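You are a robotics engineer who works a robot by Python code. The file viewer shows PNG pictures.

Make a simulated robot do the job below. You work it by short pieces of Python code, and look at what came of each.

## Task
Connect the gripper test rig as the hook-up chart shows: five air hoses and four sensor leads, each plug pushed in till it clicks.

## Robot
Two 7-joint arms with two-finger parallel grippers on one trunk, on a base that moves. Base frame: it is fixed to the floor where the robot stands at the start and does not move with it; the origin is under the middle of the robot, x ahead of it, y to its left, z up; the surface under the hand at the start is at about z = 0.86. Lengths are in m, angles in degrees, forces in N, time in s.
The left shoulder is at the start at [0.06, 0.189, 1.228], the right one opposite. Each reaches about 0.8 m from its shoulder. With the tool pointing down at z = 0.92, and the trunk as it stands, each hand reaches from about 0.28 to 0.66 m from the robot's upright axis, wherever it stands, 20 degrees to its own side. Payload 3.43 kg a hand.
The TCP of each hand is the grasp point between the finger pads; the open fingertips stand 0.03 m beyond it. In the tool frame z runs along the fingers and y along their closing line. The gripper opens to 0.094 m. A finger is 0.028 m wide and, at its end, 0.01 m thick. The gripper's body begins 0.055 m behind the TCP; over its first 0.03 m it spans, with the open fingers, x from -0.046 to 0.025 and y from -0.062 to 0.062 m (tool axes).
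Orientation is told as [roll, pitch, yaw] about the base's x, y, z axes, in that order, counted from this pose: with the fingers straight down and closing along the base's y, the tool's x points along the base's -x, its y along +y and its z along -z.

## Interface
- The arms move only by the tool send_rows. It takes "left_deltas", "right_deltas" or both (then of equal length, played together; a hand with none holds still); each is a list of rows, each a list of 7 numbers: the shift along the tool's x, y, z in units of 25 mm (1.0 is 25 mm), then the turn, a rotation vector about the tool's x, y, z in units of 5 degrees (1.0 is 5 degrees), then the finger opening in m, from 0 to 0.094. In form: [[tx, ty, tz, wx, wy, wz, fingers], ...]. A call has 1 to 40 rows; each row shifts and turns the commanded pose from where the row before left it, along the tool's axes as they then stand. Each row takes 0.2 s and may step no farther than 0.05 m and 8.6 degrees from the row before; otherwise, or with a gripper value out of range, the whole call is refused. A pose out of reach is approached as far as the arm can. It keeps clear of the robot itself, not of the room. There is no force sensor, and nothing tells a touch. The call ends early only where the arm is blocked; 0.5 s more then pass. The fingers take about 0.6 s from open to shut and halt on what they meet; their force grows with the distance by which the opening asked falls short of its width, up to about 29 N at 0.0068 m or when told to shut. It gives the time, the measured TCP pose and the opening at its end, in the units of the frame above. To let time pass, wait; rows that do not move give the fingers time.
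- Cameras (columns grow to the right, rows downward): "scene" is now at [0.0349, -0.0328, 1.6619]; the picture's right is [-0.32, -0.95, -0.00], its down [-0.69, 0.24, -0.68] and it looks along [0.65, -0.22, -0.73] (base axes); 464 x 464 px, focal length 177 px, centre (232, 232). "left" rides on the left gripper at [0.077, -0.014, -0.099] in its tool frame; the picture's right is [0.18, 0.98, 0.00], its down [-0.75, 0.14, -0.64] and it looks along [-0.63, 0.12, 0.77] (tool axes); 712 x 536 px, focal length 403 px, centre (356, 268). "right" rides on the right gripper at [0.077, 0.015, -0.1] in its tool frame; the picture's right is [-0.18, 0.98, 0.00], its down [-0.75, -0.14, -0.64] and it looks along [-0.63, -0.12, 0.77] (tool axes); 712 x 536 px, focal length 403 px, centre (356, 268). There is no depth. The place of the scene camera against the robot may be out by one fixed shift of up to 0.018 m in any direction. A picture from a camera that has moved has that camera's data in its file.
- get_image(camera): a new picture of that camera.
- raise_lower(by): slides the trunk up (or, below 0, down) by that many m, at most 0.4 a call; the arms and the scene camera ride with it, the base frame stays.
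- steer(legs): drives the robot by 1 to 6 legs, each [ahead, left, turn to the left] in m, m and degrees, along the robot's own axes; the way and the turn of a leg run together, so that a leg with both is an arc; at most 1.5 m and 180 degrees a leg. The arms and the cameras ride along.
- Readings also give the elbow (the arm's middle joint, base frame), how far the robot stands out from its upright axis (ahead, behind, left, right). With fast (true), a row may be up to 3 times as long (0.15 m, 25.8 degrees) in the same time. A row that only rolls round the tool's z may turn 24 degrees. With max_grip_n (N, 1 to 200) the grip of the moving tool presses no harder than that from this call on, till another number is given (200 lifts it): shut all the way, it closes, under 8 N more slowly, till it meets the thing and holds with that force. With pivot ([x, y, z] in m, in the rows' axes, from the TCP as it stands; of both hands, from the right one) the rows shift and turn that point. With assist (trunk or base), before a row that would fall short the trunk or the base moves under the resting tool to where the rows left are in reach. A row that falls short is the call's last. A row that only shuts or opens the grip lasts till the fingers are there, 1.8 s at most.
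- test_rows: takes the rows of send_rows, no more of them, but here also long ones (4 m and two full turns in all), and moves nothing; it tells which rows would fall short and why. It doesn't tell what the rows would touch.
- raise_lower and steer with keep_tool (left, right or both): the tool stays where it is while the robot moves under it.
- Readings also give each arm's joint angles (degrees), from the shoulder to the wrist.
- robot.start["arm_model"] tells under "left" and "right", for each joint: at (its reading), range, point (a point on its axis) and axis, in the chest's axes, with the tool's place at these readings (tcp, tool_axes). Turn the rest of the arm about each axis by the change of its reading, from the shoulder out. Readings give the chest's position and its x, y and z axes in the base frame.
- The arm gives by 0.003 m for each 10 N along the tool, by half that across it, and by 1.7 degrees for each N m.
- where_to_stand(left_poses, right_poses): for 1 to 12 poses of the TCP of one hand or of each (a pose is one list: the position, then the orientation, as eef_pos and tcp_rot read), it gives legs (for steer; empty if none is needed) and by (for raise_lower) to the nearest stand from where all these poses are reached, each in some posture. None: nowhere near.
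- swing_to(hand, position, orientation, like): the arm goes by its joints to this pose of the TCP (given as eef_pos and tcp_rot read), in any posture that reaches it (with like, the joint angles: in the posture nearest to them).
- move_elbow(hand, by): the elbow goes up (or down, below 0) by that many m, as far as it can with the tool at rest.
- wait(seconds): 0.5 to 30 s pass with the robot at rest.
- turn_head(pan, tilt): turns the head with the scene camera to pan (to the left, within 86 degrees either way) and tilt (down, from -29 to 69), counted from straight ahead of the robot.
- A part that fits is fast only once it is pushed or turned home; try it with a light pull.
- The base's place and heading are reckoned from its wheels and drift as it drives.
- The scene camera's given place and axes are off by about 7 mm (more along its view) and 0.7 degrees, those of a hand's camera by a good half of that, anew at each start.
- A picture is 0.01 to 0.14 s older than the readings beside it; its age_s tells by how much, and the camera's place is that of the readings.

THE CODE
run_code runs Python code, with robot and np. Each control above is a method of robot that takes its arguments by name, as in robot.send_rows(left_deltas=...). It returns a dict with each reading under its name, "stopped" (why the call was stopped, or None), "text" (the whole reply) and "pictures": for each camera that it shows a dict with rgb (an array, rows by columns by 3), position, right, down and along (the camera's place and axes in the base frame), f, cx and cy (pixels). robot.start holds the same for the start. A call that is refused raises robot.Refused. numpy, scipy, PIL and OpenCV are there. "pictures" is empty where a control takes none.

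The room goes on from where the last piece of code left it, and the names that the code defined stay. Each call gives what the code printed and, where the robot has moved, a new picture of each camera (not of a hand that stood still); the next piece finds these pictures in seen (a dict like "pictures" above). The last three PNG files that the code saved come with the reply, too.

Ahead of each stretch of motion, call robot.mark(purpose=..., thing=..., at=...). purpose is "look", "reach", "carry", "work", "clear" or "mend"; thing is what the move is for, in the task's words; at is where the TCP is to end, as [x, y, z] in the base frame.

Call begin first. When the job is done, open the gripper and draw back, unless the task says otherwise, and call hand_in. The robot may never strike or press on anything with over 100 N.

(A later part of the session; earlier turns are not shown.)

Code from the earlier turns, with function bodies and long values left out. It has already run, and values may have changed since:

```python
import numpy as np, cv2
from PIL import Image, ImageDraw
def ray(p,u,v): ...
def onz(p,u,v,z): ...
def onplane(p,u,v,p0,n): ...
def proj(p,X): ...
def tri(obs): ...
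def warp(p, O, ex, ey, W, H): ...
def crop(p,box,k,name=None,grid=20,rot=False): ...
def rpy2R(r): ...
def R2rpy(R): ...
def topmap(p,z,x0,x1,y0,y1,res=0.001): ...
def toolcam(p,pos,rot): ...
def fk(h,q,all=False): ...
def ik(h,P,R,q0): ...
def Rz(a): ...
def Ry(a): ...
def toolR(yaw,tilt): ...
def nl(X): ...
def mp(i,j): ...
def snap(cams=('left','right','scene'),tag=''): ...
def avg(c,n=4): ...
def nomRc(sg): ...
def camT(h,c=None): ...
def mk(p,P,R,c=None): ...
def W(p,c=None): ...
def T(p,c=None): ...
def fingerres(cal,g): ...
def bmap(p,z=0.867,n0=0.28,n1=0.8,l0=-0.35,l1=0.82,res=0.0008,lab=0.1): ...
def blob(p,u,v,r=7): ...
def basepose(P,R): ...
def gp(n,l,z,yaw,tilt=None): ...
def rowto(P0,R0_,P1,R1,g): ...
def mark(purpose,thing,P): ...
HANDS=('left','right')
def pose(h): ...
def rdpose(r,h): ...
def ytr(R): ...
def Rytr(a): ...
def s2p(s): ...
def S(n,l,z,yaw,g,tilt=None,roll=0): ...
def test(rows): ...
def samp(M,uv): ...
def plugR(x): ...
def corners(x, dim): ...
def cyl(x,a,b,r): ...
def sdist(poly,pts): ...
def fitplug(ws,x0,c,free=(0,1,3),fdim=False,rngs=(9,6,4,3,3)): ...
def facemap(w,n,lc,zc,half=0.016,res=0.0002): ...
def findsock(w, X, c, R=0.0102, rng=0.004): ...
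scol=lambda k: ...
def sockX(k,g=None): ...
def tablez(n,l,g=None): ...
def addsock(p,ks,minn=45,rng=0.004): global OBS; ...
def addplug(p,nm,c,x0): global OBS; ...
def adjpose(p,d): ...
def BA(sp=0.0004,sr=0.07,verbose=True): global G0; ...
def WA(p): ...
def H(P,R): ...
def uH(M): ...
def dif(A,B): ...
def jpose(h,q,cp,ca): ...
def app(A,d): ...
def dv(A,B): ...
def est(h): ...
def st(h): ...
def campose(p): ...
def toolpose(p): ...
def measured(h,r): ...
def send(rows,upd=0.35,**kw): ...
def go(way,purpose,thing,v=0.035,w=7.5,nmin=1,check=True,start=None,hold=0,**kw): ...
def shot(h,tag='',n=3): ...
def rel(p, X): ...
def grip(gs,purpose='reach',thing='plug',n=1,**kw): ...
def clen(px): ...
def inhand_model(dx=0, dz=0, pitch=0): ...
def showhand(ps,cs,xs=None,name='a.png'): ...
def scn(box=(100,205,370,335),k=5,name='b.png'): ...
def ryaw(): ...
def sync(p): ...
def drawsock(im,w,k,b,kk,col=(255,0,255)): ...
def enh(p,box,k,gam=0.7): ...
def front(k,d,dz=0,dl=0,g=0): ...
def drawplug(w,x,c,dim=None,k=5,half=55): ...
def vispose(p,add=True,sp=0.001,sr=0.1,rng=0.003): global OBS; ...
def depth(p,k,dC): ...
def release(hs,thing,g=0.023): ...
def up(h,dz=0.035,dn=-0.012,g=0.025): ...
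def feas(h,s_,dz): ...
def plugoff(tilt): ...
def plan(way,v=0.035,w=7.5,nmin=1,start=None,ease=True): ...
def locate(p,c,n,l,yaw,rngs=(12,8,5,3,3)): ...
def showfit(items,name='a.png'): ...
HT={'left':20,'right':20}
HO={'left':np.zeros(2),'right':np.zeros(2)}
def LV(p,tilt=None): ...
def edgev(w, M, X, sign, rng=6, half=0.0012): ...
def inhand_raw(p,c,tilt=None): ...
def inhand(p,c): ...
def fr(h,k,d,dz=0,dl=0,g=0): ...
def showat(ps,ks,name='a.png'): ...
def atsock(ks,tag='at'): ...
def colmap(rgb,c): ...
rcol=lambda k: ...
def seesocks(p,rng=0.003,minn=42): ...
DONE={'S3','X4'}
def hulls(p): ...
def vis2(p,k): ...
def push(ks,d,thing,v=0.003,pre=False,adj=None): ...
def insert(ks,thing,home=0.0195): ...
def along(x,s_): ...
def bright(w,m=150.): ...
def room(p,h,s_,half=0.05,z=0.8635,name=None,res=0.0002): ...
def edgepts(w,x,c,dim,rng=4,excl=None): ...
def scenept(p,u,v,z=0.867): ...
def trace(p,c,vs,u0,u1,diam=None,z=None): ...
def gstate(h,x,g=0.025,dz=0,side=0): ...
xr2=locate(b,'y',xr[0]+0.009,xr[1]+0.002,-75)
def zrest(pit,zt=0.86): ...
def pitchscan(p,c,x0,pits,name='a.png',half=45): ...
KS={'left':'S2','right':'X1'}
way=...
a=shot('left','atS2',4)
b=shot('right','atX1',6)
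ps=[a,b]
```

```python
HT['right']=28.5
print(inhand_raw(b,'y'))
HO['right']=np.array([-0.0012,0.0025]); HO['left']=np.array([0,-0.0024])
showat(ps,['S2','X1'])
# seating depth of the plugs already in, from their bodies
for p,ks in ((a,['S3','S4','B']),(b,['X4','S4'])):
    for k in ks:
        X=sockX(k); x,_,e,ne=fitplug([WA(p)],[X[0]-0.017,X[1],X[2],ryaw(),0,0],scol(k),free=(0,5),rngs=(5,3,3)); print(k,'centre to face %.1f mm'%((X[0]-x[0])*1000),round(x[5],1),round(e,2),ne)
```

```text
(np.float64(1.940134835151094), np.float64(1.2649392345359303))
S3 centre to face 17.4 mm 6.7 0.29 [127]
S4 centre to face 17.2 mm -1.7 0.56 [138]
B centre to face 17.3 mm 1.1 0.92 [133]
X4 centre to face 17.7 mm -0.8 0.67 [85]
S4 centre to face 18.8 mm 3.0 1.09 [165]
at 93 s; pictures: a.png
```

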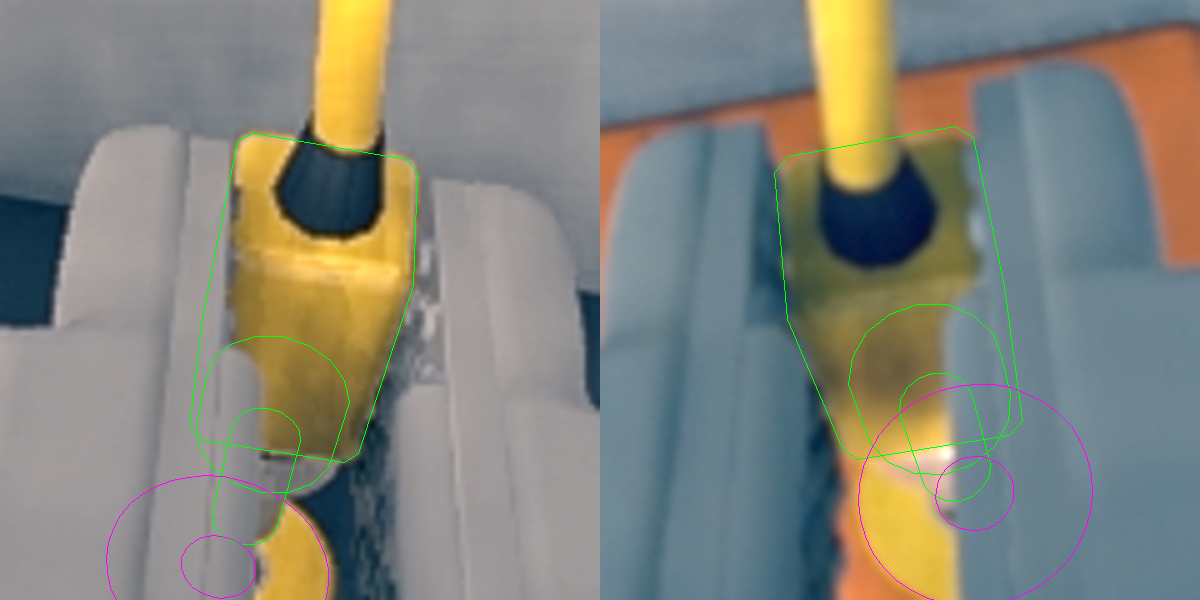

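```python
HO['right']=np.array([-0.0012,0.0031])
ok=insert(KS,'sensor lead plugs into S2 and X1'); sc=scn()
```

```text
left 7 rows t=94.4 at [0.6978 0.1388 0.9065] [ 0.5 16.   0. ] dev [-2.2 -0.3 -0.2] [0.2 0.1 0.1] open 0.013
right 7 rows t=94.4 at [ 0.7005 -0.0412  0.9011] [ 0.5 28.5  0. ] dev [-2.   0.3  0.9] [ 0.   0.5 -0.1] open 0.0129
left vis ['C', 'D'] dC mm [ 0.39 -0.17 -0.1 ] drot [-0.02 -0.   -0.02] res 0.20
   S2 depth 5.1 off l,z [-0.5 -0.3] lag [-1.9 -0.3 -0.3] ft,bt -2.72 -3.17
right vis ['X3'] dC mm [-0.26 -0.13 -0.36] drot [ 0.01  0.01 -0.01] res 0.07
   X1 depth 4.5 off l,z [0.  0.4] lag [-2.5  0.2  0.4] ft,bt 1.83 1.22
left 6 rows t=95.8 at [0.7103 0.1387 0.9063] [ 0.5 16.   0. ] dev [-7.3 -1.1  0.3] [0.4 0.6 0.2] open 0.013
right 6 rows t=95.8 at [ 0.713  -0.0409  0.9014] [ 0.5 28.5  0. ] dev [-9.   0.4  0.1] [ 0.1  0.9 -0.1] open 0.0129
left vis ['C', 'D', 'S1'] dC mm [ 0.2   0.76 -0.18] drot [-0.01 -0.   -0.03] res 0.29
   S2 depth 12.1 off l,z [-0.4 -0.2] lag [-7.4 -0.1 -0. ] ft,bt -2.70 -3.19
right vis ['X3'] dC mm [ 0.15 -0.31  0.68] drot [-0.02 -0.01  0.  ] res 0.10
   X1 depth 10.2 off l,z [0.2 0.8] lag [-9.3  0.2  0.5] ft,bt 1.81 1.21
NOT SURE HOME
at 96 s; pictures: scene, right, left, a.png, b.png
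```

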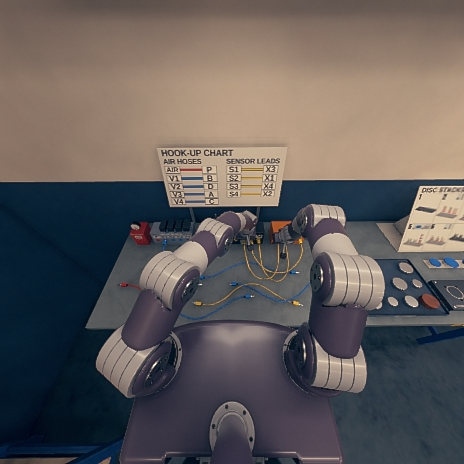

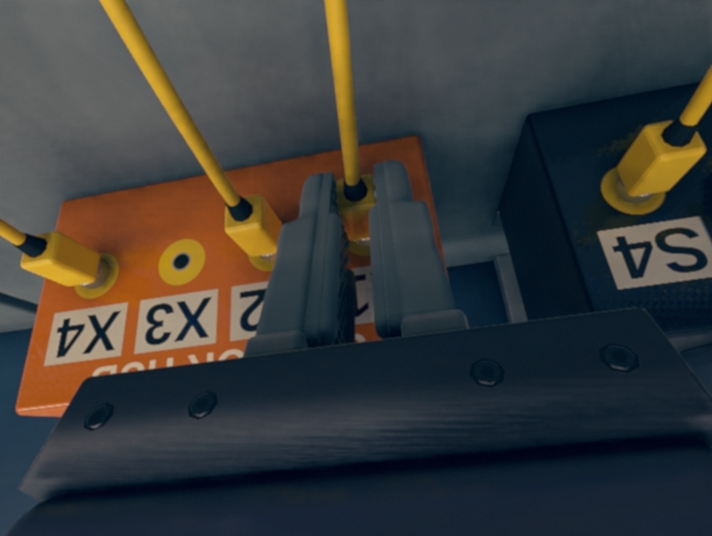

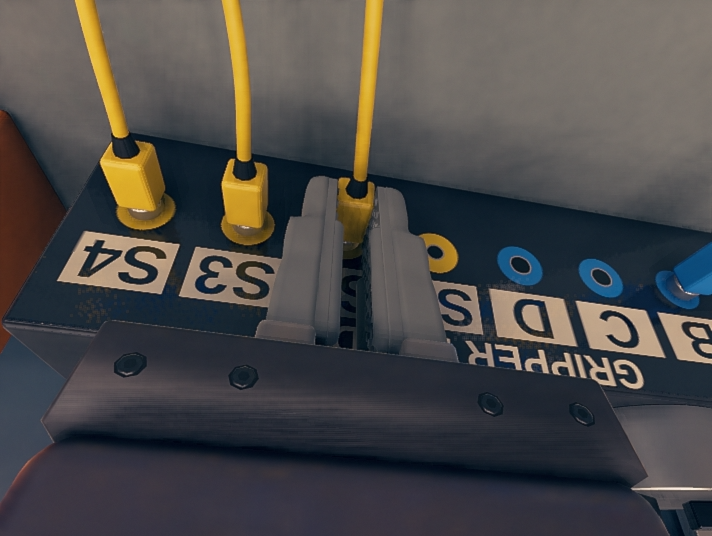

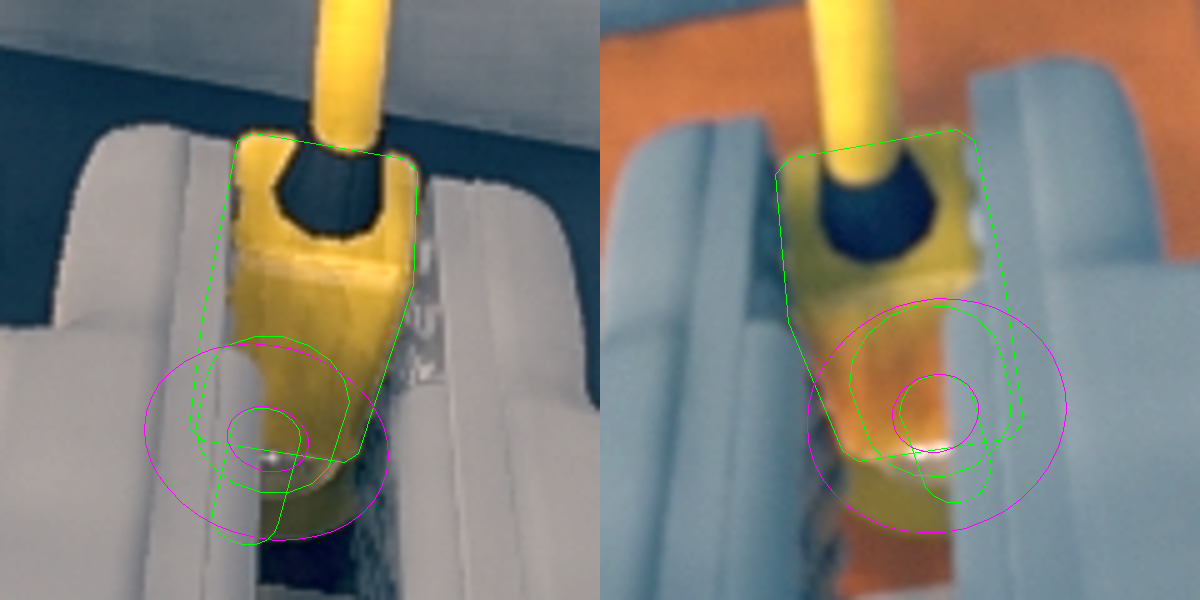

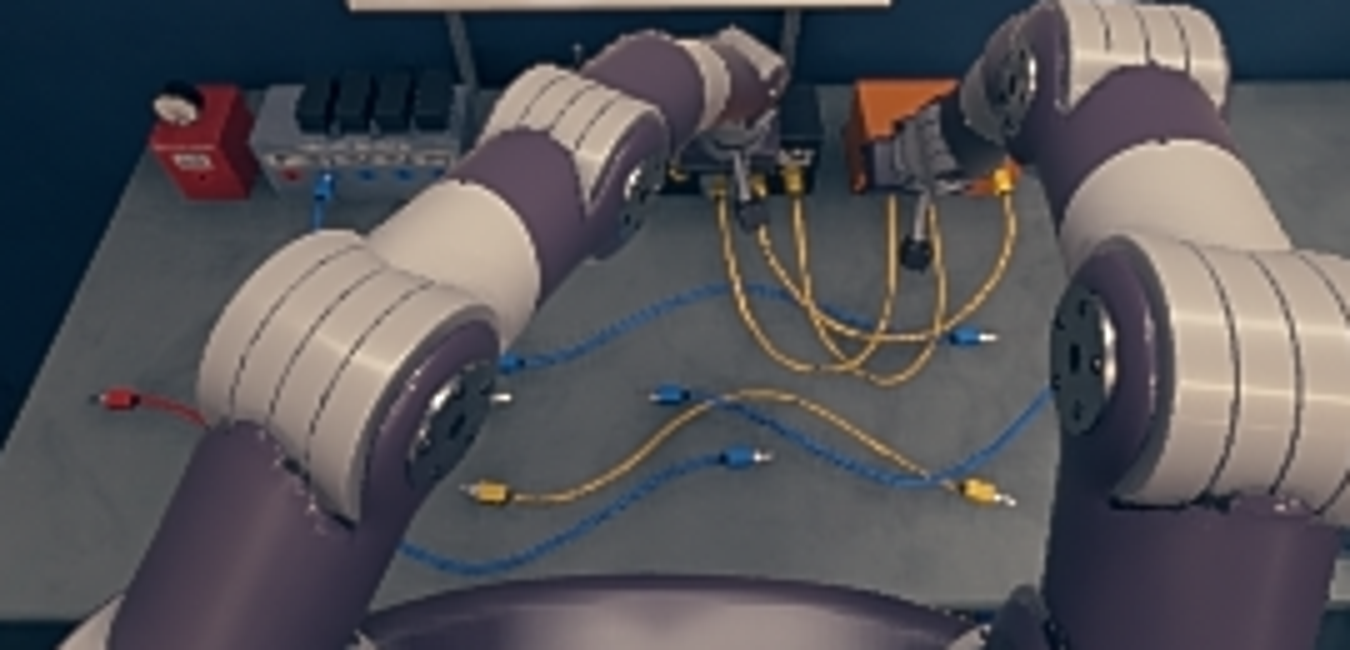

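```python
res=push(KS,0.008,'light pull: sensor lead plugs in S2 and X1',0.005,adj={'left':(-0.0002,-0.0002),'right':(0.0003,0.0001)})
if res['left'][0]>0.0111 and res['right'][0]>0.0094:
    release(HANDS,'sensor lead plugs',0.024)
    a=shot('left','relS2',3);b=shot('right','relX1',5)
    def seated(p,ks,show=None):
        ims=[]
        for k in ks:
            X=sockX(k); x,_,e,ne=fitplug([WA(p)],[X[0]-0.017,X[1],X[2],ryaw(),0,0],scol(k),free=(0,5),rngs=(5,3,3)); print(k,'centre to face %.1f mm'%((X[0]-x[0])*1000),round(x[5],1),round(e,2),ne); ims.append(drawplug(WA(p),x,scol(k),k=4,half=50))
        return ims
    DONE.update(['S2','X1'])
    vispose(a,add=False);vispose(b,add=False)
    Image.fromarray(np.hstack(seated(a,['S2','S3'])+seated(b,['X1','X4']))).save('a.png')
```

```text
left 4 rows t=96.9 at [0.6988 0.1386 0.9063] [ 0.5 16.   0. ] dev [ 3.6 -0.7  0.8] [ 0.2 -0.3  0.2] open 0.013
right 4 rows t=96.9 at [ 0.7015 -0.0411  0.9014] [ 0.5 28.5  0. ] dev [3.1 1.  0.3] [-0.1  0.2 -0.2] open 0.0129
left vis ['C', 'D', 'S1'] dC mm [ 0.1   0.53 -1.01] drot [-0.06  0.01 -0.02] res 0.41
   S2 depth 11.9 off l,z [-0.5 -0.4] lag [ 3.9 -0.1 -0.2] ft,bt -2.75 -3.16
right vis ['X3'] dC mm [-0.58 -0.76 -0.22] drot [ 0.    0.01 -0.03] res 0.12
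   X1 depth 10.4 off l,z [0.1 0.3] lag [2.4 0.2 0. ] ft,bt 1.82 1.20
open [0.024, 0.0241]
left vis ['C', 'D'] dC mm [ 1.04 -0.85  0.26] drot [ 0.03 -0.01 -0.05] res 0.59
right vis ['X3'] dC mm [0.52 0.08 0.99] drot [-0.01 -0.01  0.01] res 0.09
S2 centre to face 17.2 mm -4.5 0.33 [140]
S3 centre to face 16.3 mm 4.4 0.8 [142]
X1 centre to face 18.3 mm -7.9 0.85 [141]
X4 centre to face 17.6 mm 0.8 0.44 [109]
at 98 s; pictures: scene, right, left, a.png
```

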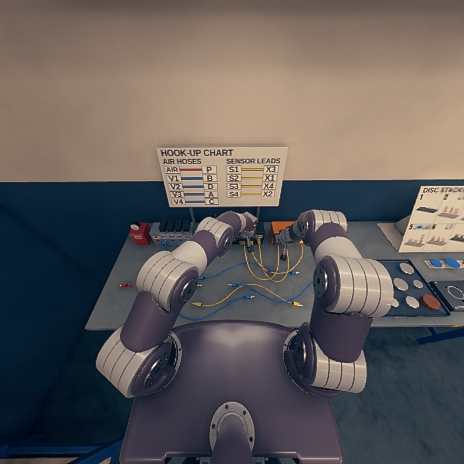

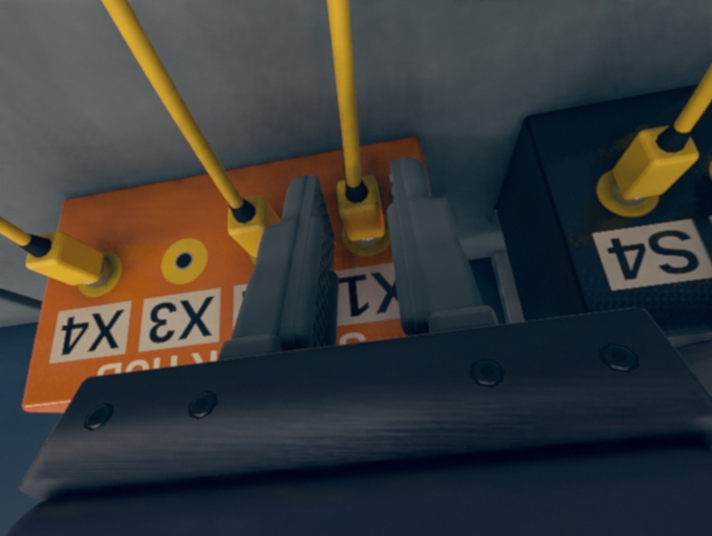

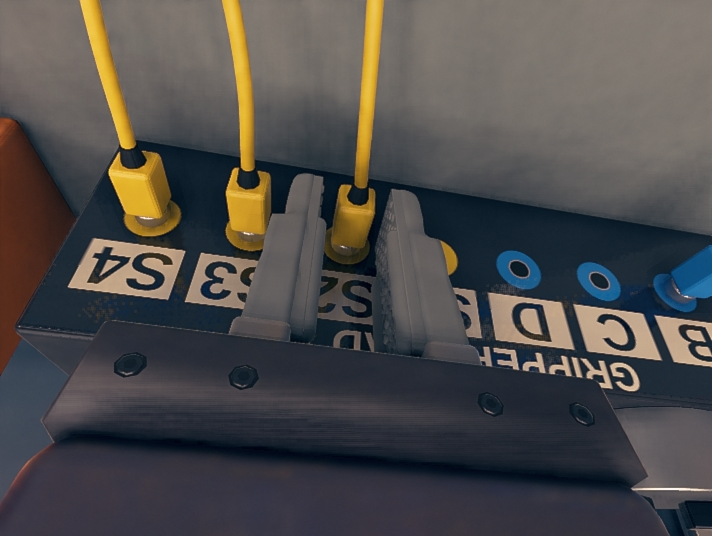

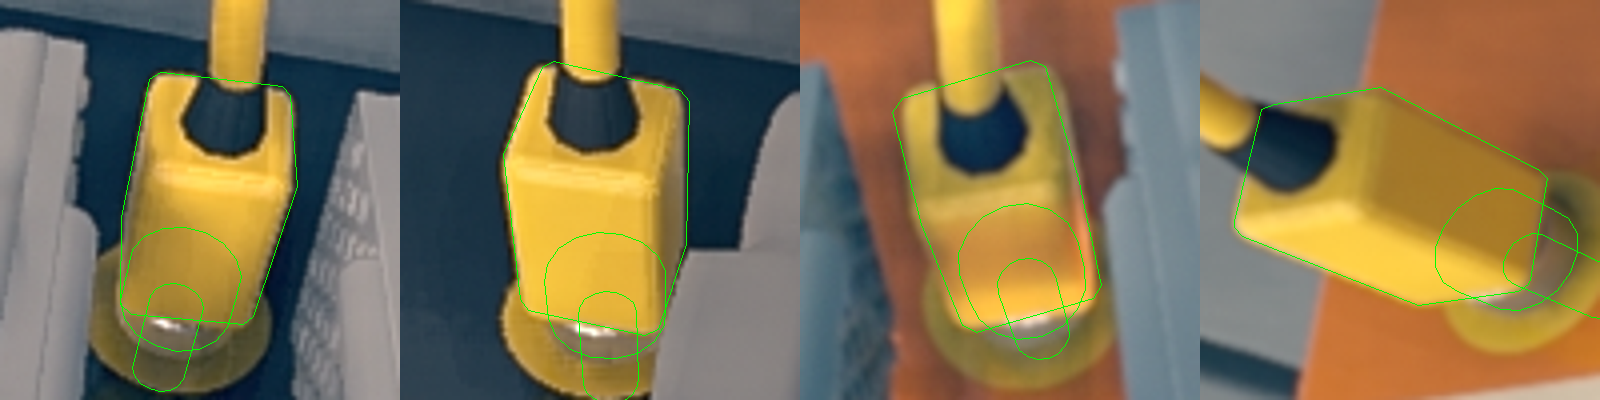

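```python
print('B2r',scenept(sc,100+966/5,205+338/5))
HT.update(left=20,right=17)
way={'left':[up('left'),S(0.60,0.22,0.96,40,0.026,18),S(0.525,0.33,0.93,85,0.026),S(0.519,0.342,0.90,90,0.026)],
     'right':[up('right'),S(0.62,-0.07,0.96,-40,0.026,22),S(0.55,-0.10,0.935,-85,0.026,17),S(0.543,-0.105,0.91,-90,0.026,17)]}
r=go(way,'reach','blue air hose',v=[0.02,0.04,0.035,0.02])
a=shot('left','hovB2');b=shot('right','hovB2',5); sc=scn()
vispose(b,add=False,sp=0.0005,sr=0.08)
xl=locate(a,'b',0.519,0.342,90); xr=locate(b,'b',0.543,-0.105,-90)
Image.fromarray(np.vstack([np.hstack([room(p,h,gstate(h,x,0.023))[:500],drawplug(W(p),x,'b',k=5,half=50)]) for p,h,x in((a,'left',xl),(b,'right',xr))])).save('a.png')
```

```text
B2r [ 0.543  -0.1022]
left 19 rows t=102.2 at [0.5189 0.342  0.9004] [90.  20.  -0.1] dev [-0.4 -0.1  1. ] [-0.  -0.2 -0.2] open 0.0258
right 19 rows t=102.2 at [ 0.5432 -0.1048  0.9106] [-90.   16.9  -0.1] dev [0.7 0.5 1.7] [ 0.2  0.2 -0. ] open 0.0259
no sockets seen
left plug [ 0.5179  0.3483  0.8663 93.2992] err 0.35 [120]
right plug [  0.5437  -0.0984   0.8667 -86.6815] err 0.25 [137]
at 102 s; pictures: scene, right, left, b.png, a.png
```

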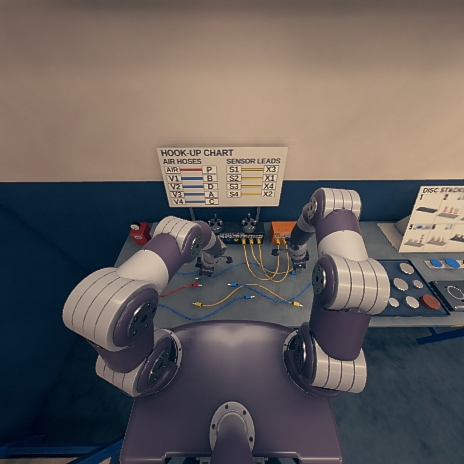

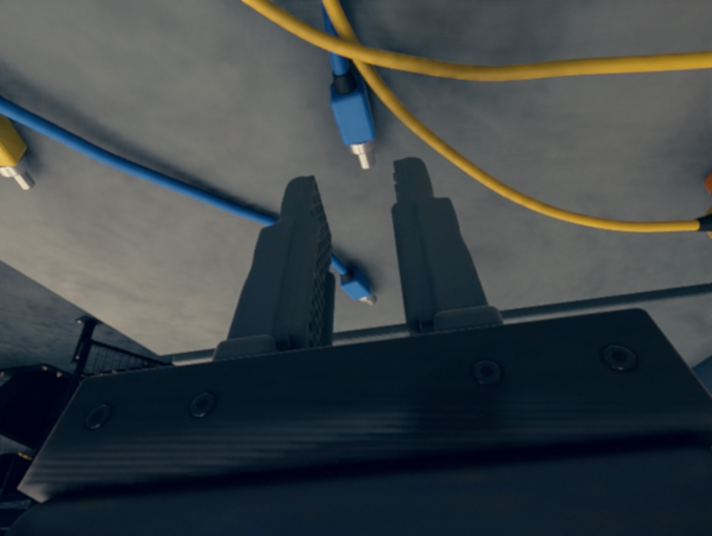

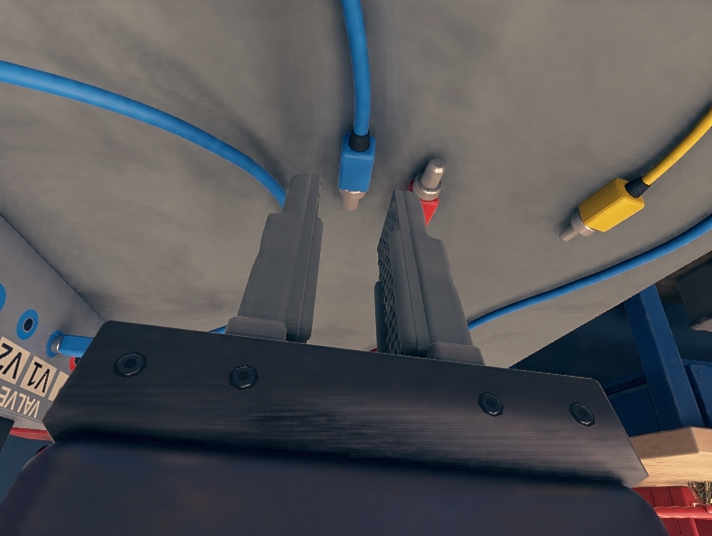

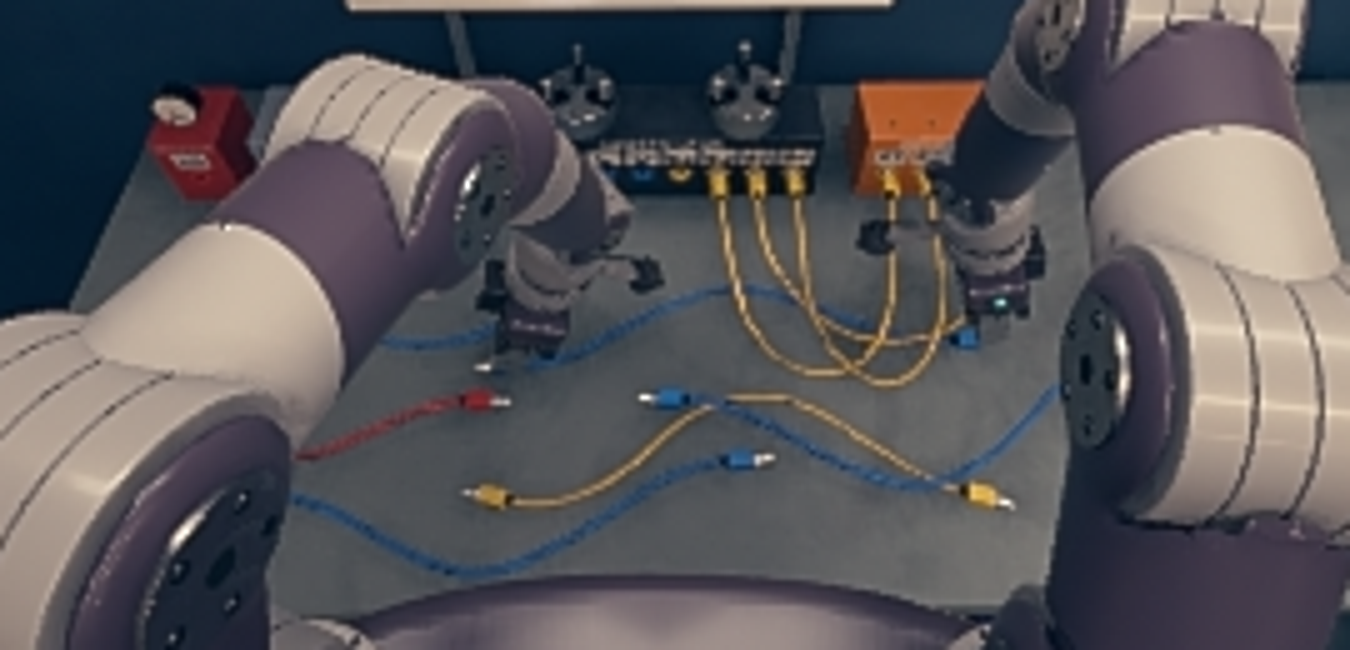

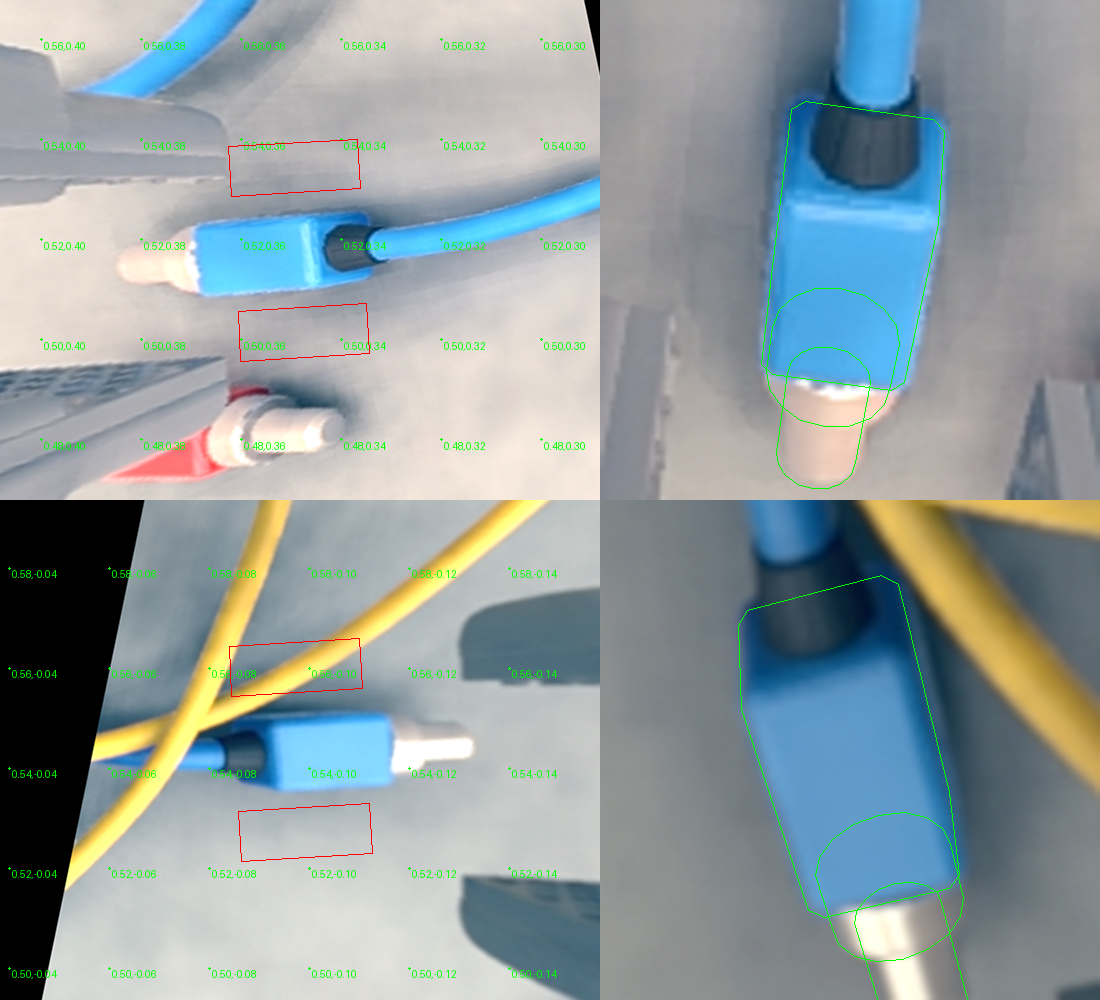

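```python
way={'left':[gstate('left',xl,0.024,dz=0.02),gstate('left',xl,0.024,dz=0.01),gstate('left',xl,0.024)],
     'right':[gstate('right',along(xr,0.028),0.023,dz=0.012,side=-0.0015),gstate('right',along(xr,0.024),0.023,dz=0.001,side=-0.0015),gstate('right',xr,0.023,dz=0.0002,side=-0.0015)]}
r=go(way,'reach','blue air hose plugs',v=[0.018,0.008,0.008],upd=0.15)
a=shot('left','lowB2');b=shot('right','lowB2',5)
xl2=locate(a,'b',*xl[:2],xl[3],rngs=(8,5,3));xr2=locate(b,'b',*xr[:2],xr[3],rngs=(8,5,3)); print(inhand_raw(a,'b'),inhand_raw(b,'b'))
showfit([(a,xl2,'b'),(b,xr2,'b')])
```

```text
left 8 rows t=104.2 at [0.518  0.3482 0.8663] [93.3 20.   0. ] dev [ 0.2 -0.2 -0.4] [ 0.1  0.1 -0.3] open 0.0246
right 8 rows t=104.2 at [ 0.5422 -0.0981  0.8663] [-86.6  17.    0. ] dev [0.6 1.1 0.1] [-0.1 -0.   0.3] open 0.0232
left plug [ 0.5176  0.3486  0.8663 94.9527] err 0.25 [132]
right plug [  0.5439  -0.0987   0.8667 -86.745 ] err 0.19 [144]
(np.float64(-0.30506545043487315), np.float64(-0.07649462539219302)) (np.float64(0.27761315912264967), np.float64(2.6274753096085797))
at 104 s; pictures: scene, right, left, a.png
```

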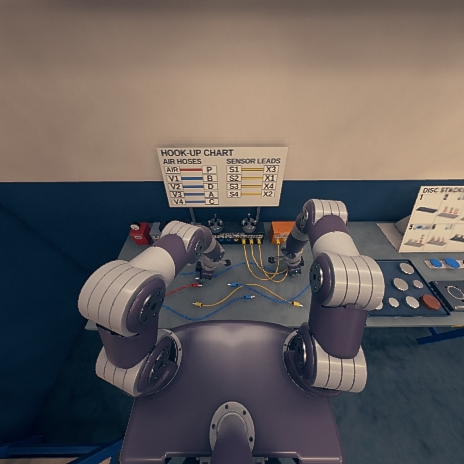

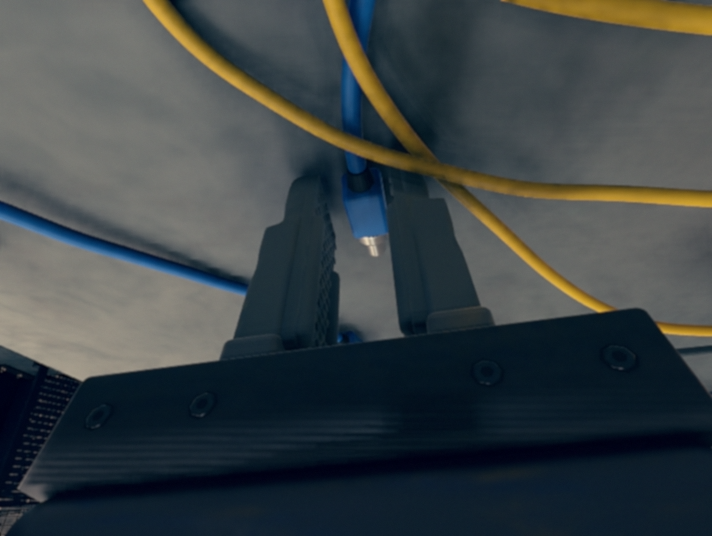

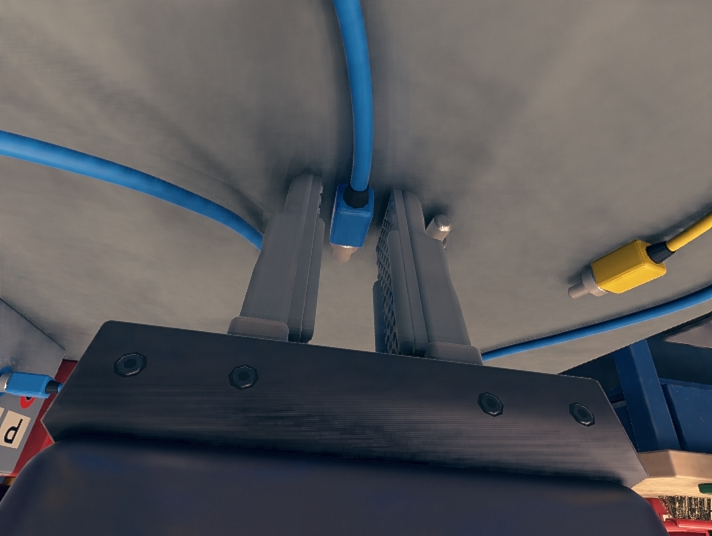

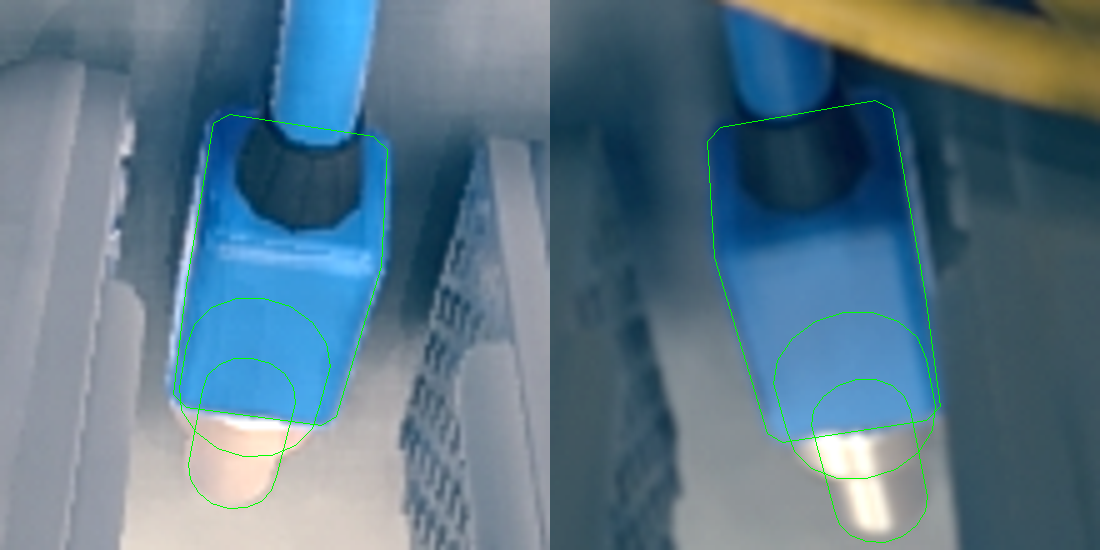

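```python
r=grip({'left':0,'right':0},thing='blue air hose plugs')
a=shot('left','gripB2');b=shot('right','gripB2'); inhand(a,'b');inhand(b,'b')
way={'left':[S(0.515,0.352,0.888,92,0),S(0.475,0.356,0.92,88,0),S(0.425,0.36,0.935,86,0)],
     'right':[S(0.53,-0.103,0.88,-86,0,17),S(0.485,-0.11,0.905,-86,0,17),S(0.425,-0.106,0.925,-86,0,17)]}
r=go(way,'carry','blue air hose',v=[0.012,0.018,0.018])
sc=scn()
```

```text
grip {'left': (0.0128, array([ 0.3,  0.2, -0.2])), 'right': (0.0132, array([0.6, 0.9, 0. ]))} 104.9
left in hand: ft -0.53 bt -0.33 offset f,up [-0.11 -0.39]
right in hand: ft 0.53 bt 0.57 offset f,up [0.19 0.6 ]
left 10 rows t=107.3 at [0.4248 0.3605 0.9351] [85.9 20.   0. ] dev [-0.7  1.2  0.4] [ 0.1  0.1 -0.1] open 0.0128
right 10 rows t=107.3 at [ 0.4249 -0.1061  0.9253] [-85.9  17.   -0. ] dev [-0.2 -0.2  0.8] [-0.   0.1  0.2] open 0.0132
at 107 s; pictures: scene, right, left, b.png
```

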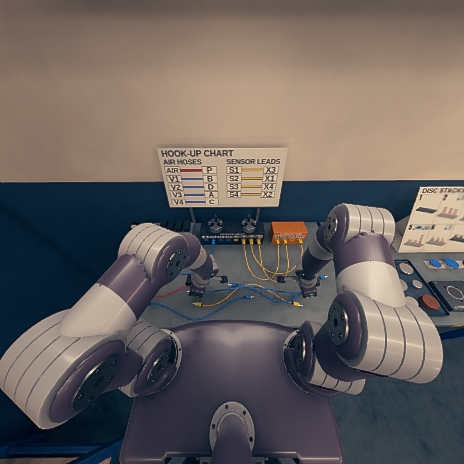

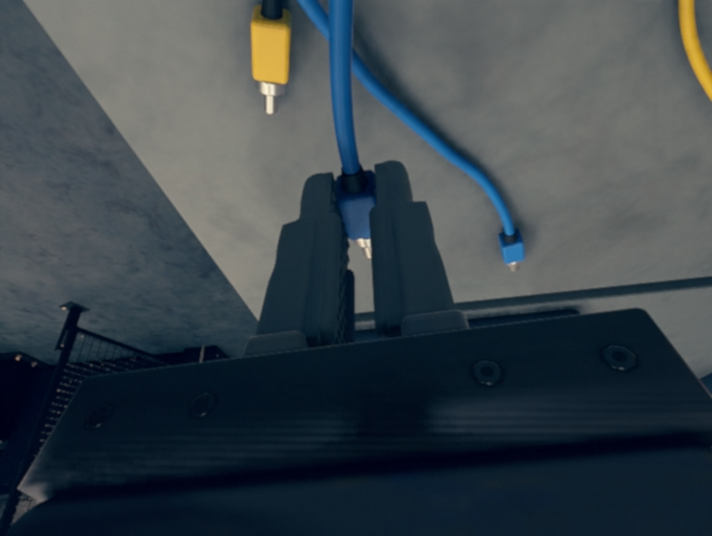

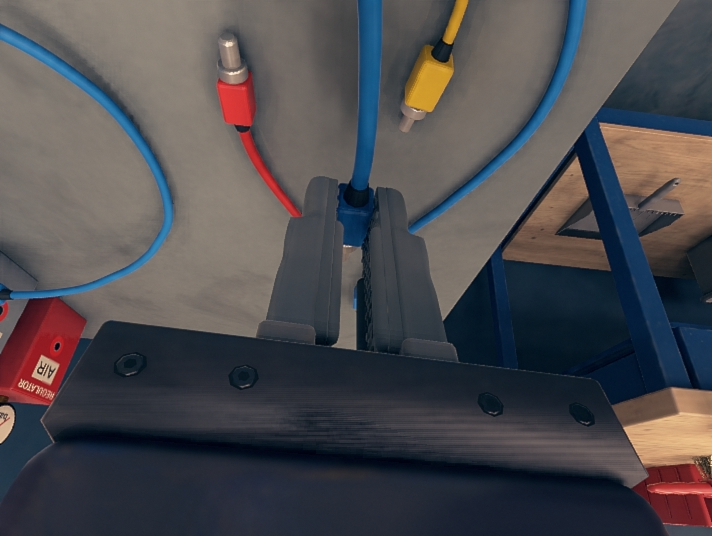

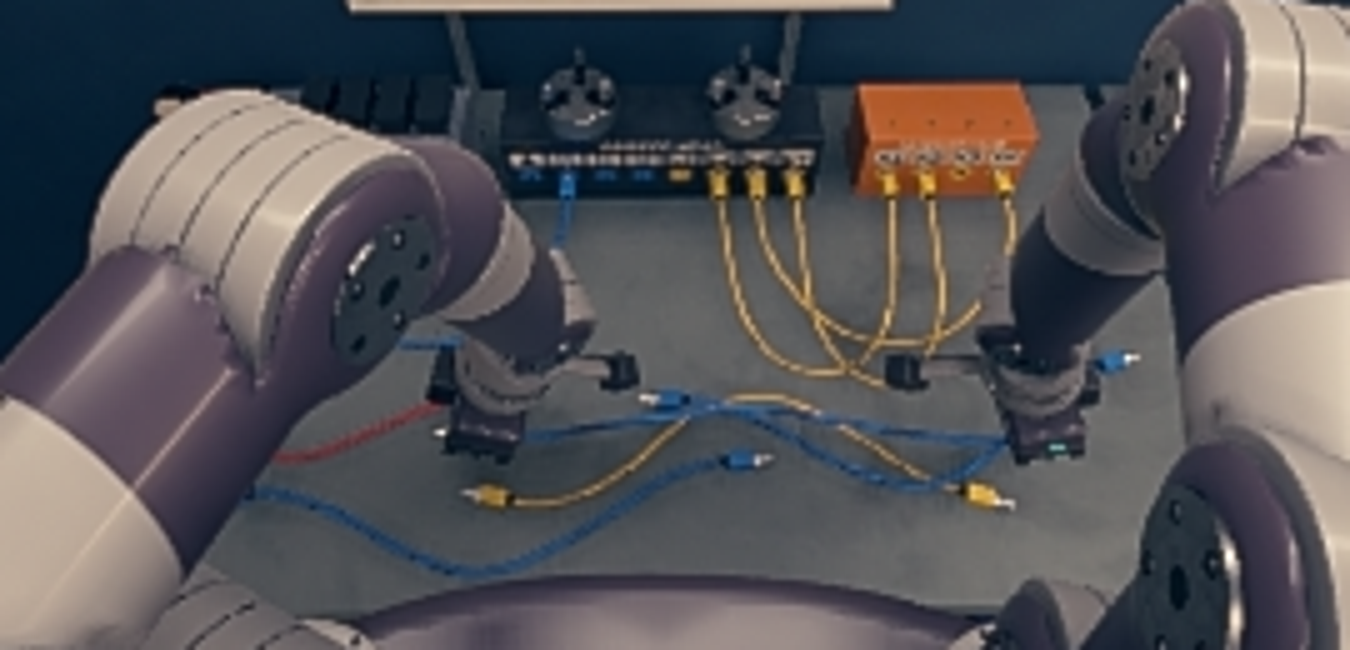

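```python
KS={'left':'V2','right':'D'}
way={'left':[S(0.46,0.39,0.985,72,0),S(0.60,0.52,0.98,25,0),fr('left','V2',0.024,0.026),fr('left','V2',0.007)],
     'right':[S(0.46,-0.065,0.98,-72,0,17),S(0.60,0.16,0.98,-25,0,17),fr('right','D',0.024,0.026),fr('right','D',0.007)]}
r=go(way,'carry','blue air hose to V2 and D',v=[0.025,0.04,0.028,0.014])
ps=atsock(KS); sc=scn()
```

```text
left 18 rows t=112.2 at [0.6812 0.5142 0.9038] [ 0.5 20.   0. ] dev [ 0.7 -0.5 -0.9] [0.1 0.1 0.2] open 0.0128
right 18 rows t=112.2 at [0.6828 0.2187 0.9036] [ 0.5 17.  -0.1] dev [-0.6  0.1  0.5] [-0.2 -0.1 -0.1] open 0.0132
left in hand: ft -0.60 bt -0.60 offset f,up [-0.1  -0.38]
left vis ['AIR', 'P', 'V3', 'V4'] dC mm [ 0.8   0.53 -1.38] drot [0.03 0.01 0.14] res 0.80
right in hand: ft 0.76 bt 0.33 offset f,up [0.36 0.94]
right vis ['A', 'C'] dC mm [ 0.73  0.31 -0.88] drot [-0.05  0.    0.  ] res 0.30
at 112 s; pictures: scene, right, left, a.png, b.png
```

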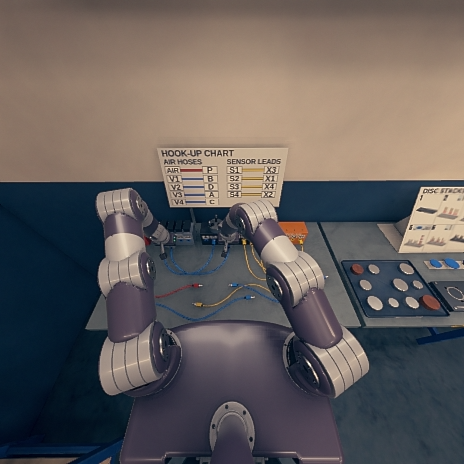

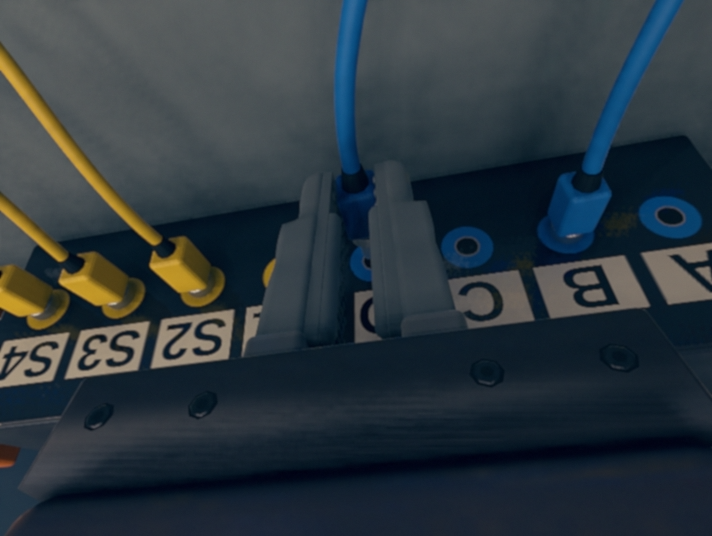

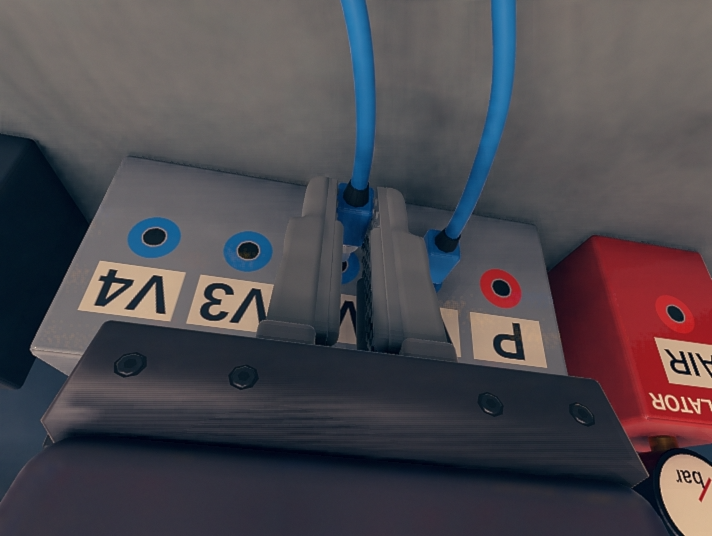

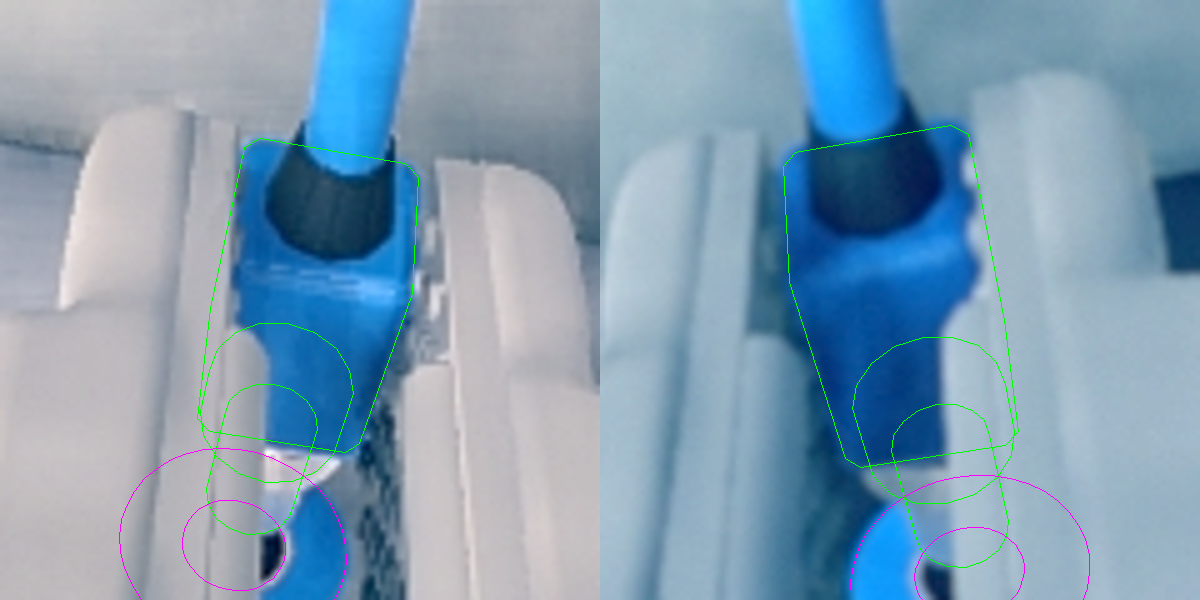

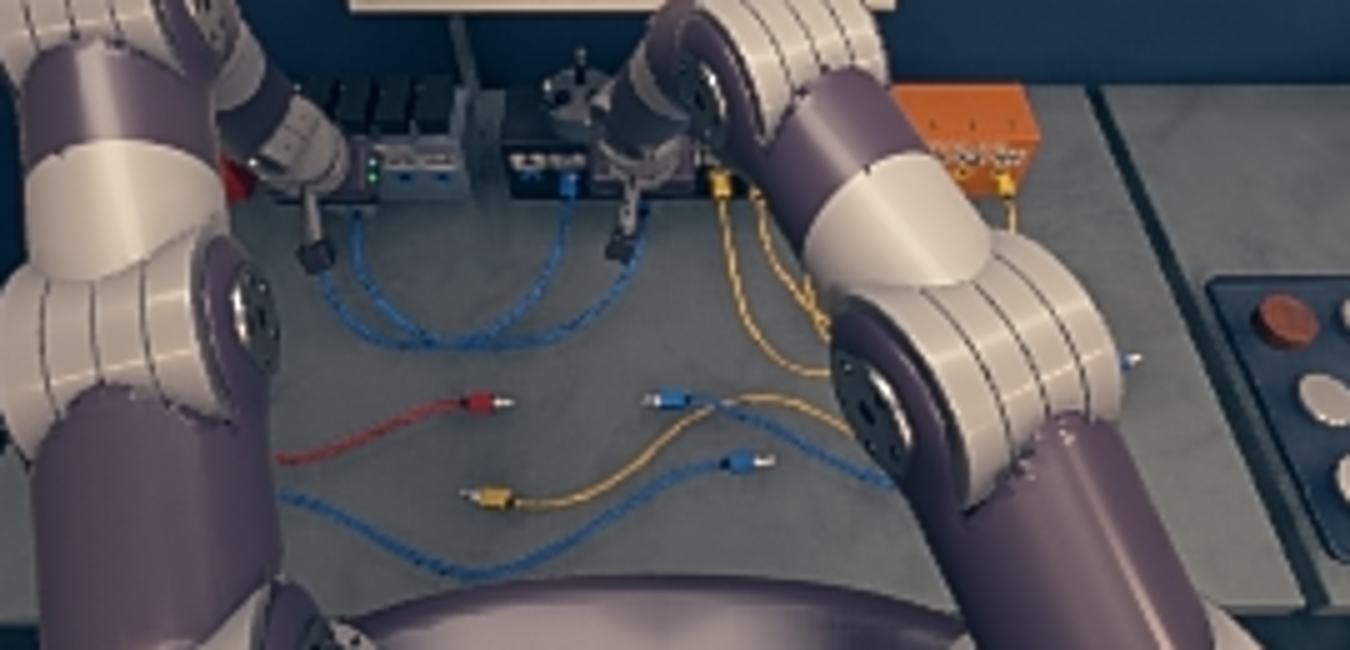

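```python
r=BA(verbose=False)
for p in ps: vispose(p); sync(p)
w=WA(ps[0]); print({k:np.round((findsock(w,sockX(k),rcol(k),0.0105,0.003)[0]-sockX(k))*1000,2) for k in('AIR','P','V3','V4')})
ok=insert(KS,'blue air hose plugs into V2 and D'); sc=scn()
```

```text
rms obs 0.42 max 1.2 cost 113.6 dof 155
left vis ['AIR', 'P', 'V3', 'V4'] dC mm [ 0.46 -0.01 -1.02] drot [-0.02  0.    0.04] res 0.17
right vis ['A', 'C'] dC mm [ 0.37  0.15 -0.41] drot [-0.05  0.    0.02] res 0.34
{'AIR': array([ 0.  , -0.04,  0.04]), 'P': array([ 0.  ,  0.05, -0.02]), 'V3': array([0.  , 0.02, 0.01]), 'V4': array([ 0.  , -0.03, -0.01])}
left 6 rows t=113.7 at [0.6942 0.5138 0.9049] [ 0.5 20.   0. ] dev [-3.  -0.1 -0.4] [0.  0.3 0.2] open 0.0128
right 6 rows t=113.7 at [0.6966 0.2186 0.9036] [ 0.5 17.   0. ] dev [-2.6  0.9  0.1] [-0.2  0.3 -0.1] open 0.0132
left vis ['AIR', 'P', 'V3', 'V4'] dC mm [-0.35 -0.16  0.1 ] drot [-0.02  0.    0.  ] res 0.09
   V2 depth 3.5 off l,z [-0.5 -0.4] lag [-3.5 -0.2 -0.4] ft,bt -0.42 -0.40
right vis ['A', 'C'] dC mm [ 0.45 -0.66 -0.26] drot [-0.04 -0.   -0.01] res 0.21
   D depth 4.7 off l,z [-0.1 -0.2] lag [-2.3  0.1 -0.2] ft,bt 0.80 0.43
left 6 rows t=115.2 at [0.7067 0.5137 0.9047] [ 0.5 20.  -0. ] dev [-7.7 -0.5  0.3] [0.1 0.7 0.3] open 0.0128
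right 6 rows t=115.2 at [0.7091 0.2188 0.9035] [ 0.5 17.   0. ] dev [-7.4 -0.5  0.3] [-0.1  0.8  0. ] open 0.0132
left vis ['P', 'V3', 'V4'] dC mm [ 0.23  0.19 -0.21] drot [-0.02 -0.    0.  ] res 0.09
   V2 depth 11.7 off l,z [-0.4 -0.3] lag [-7.8 -0.2 -0. ] ft,bt -0.37 -0.40
right vis ['A', 'C'] dC mm [ 0.01  0.4  -0.12] drot [-0.03  0.    0.02] res 0.25
   D depth 11.8 off l,z [-0.1 -0.1] lag [-7.7 -0.1  0. ] ft,bt 0.97 0.42
left 4 rows t=116.4 at [0.6962 0.5136 0.9047] [ 0.5 20.   0. ] dev [ 2.8 -0.5 -0.4] [0.3 0.1 0.3] open 0.0128
right 4 rows t=116.4 at [0.6986 0.2187 0.9035] [ 0.5 17.   0. ] dev [2.6 0.1 0.1] [ 0.1 -0.2 -0.2] open 0.0132
left vis ['P', 'V3', 'V4'] dC mm [0.05 0.23 0.17] drot [-0.05 -0.    0.03] res 0.16
   V2 depth 11.8 off l,z [-0.4 -0.5] lag [ 2.8 -0.1 -0.3] ft,bt -0.39 -0.39
right vis ['A', 'C'] dC mm [-0.02 -0.   -0.43] drot [-0.05  0.    0.02] res 0.26
   D depth 11.6 off l,z [-0.  -0.4] lag [ 2.6  0.1 -0.3] ft,bt 0.85 0.42
HOLDS
at 116 s; pictures: scene, right, left, a.png, b.png
```

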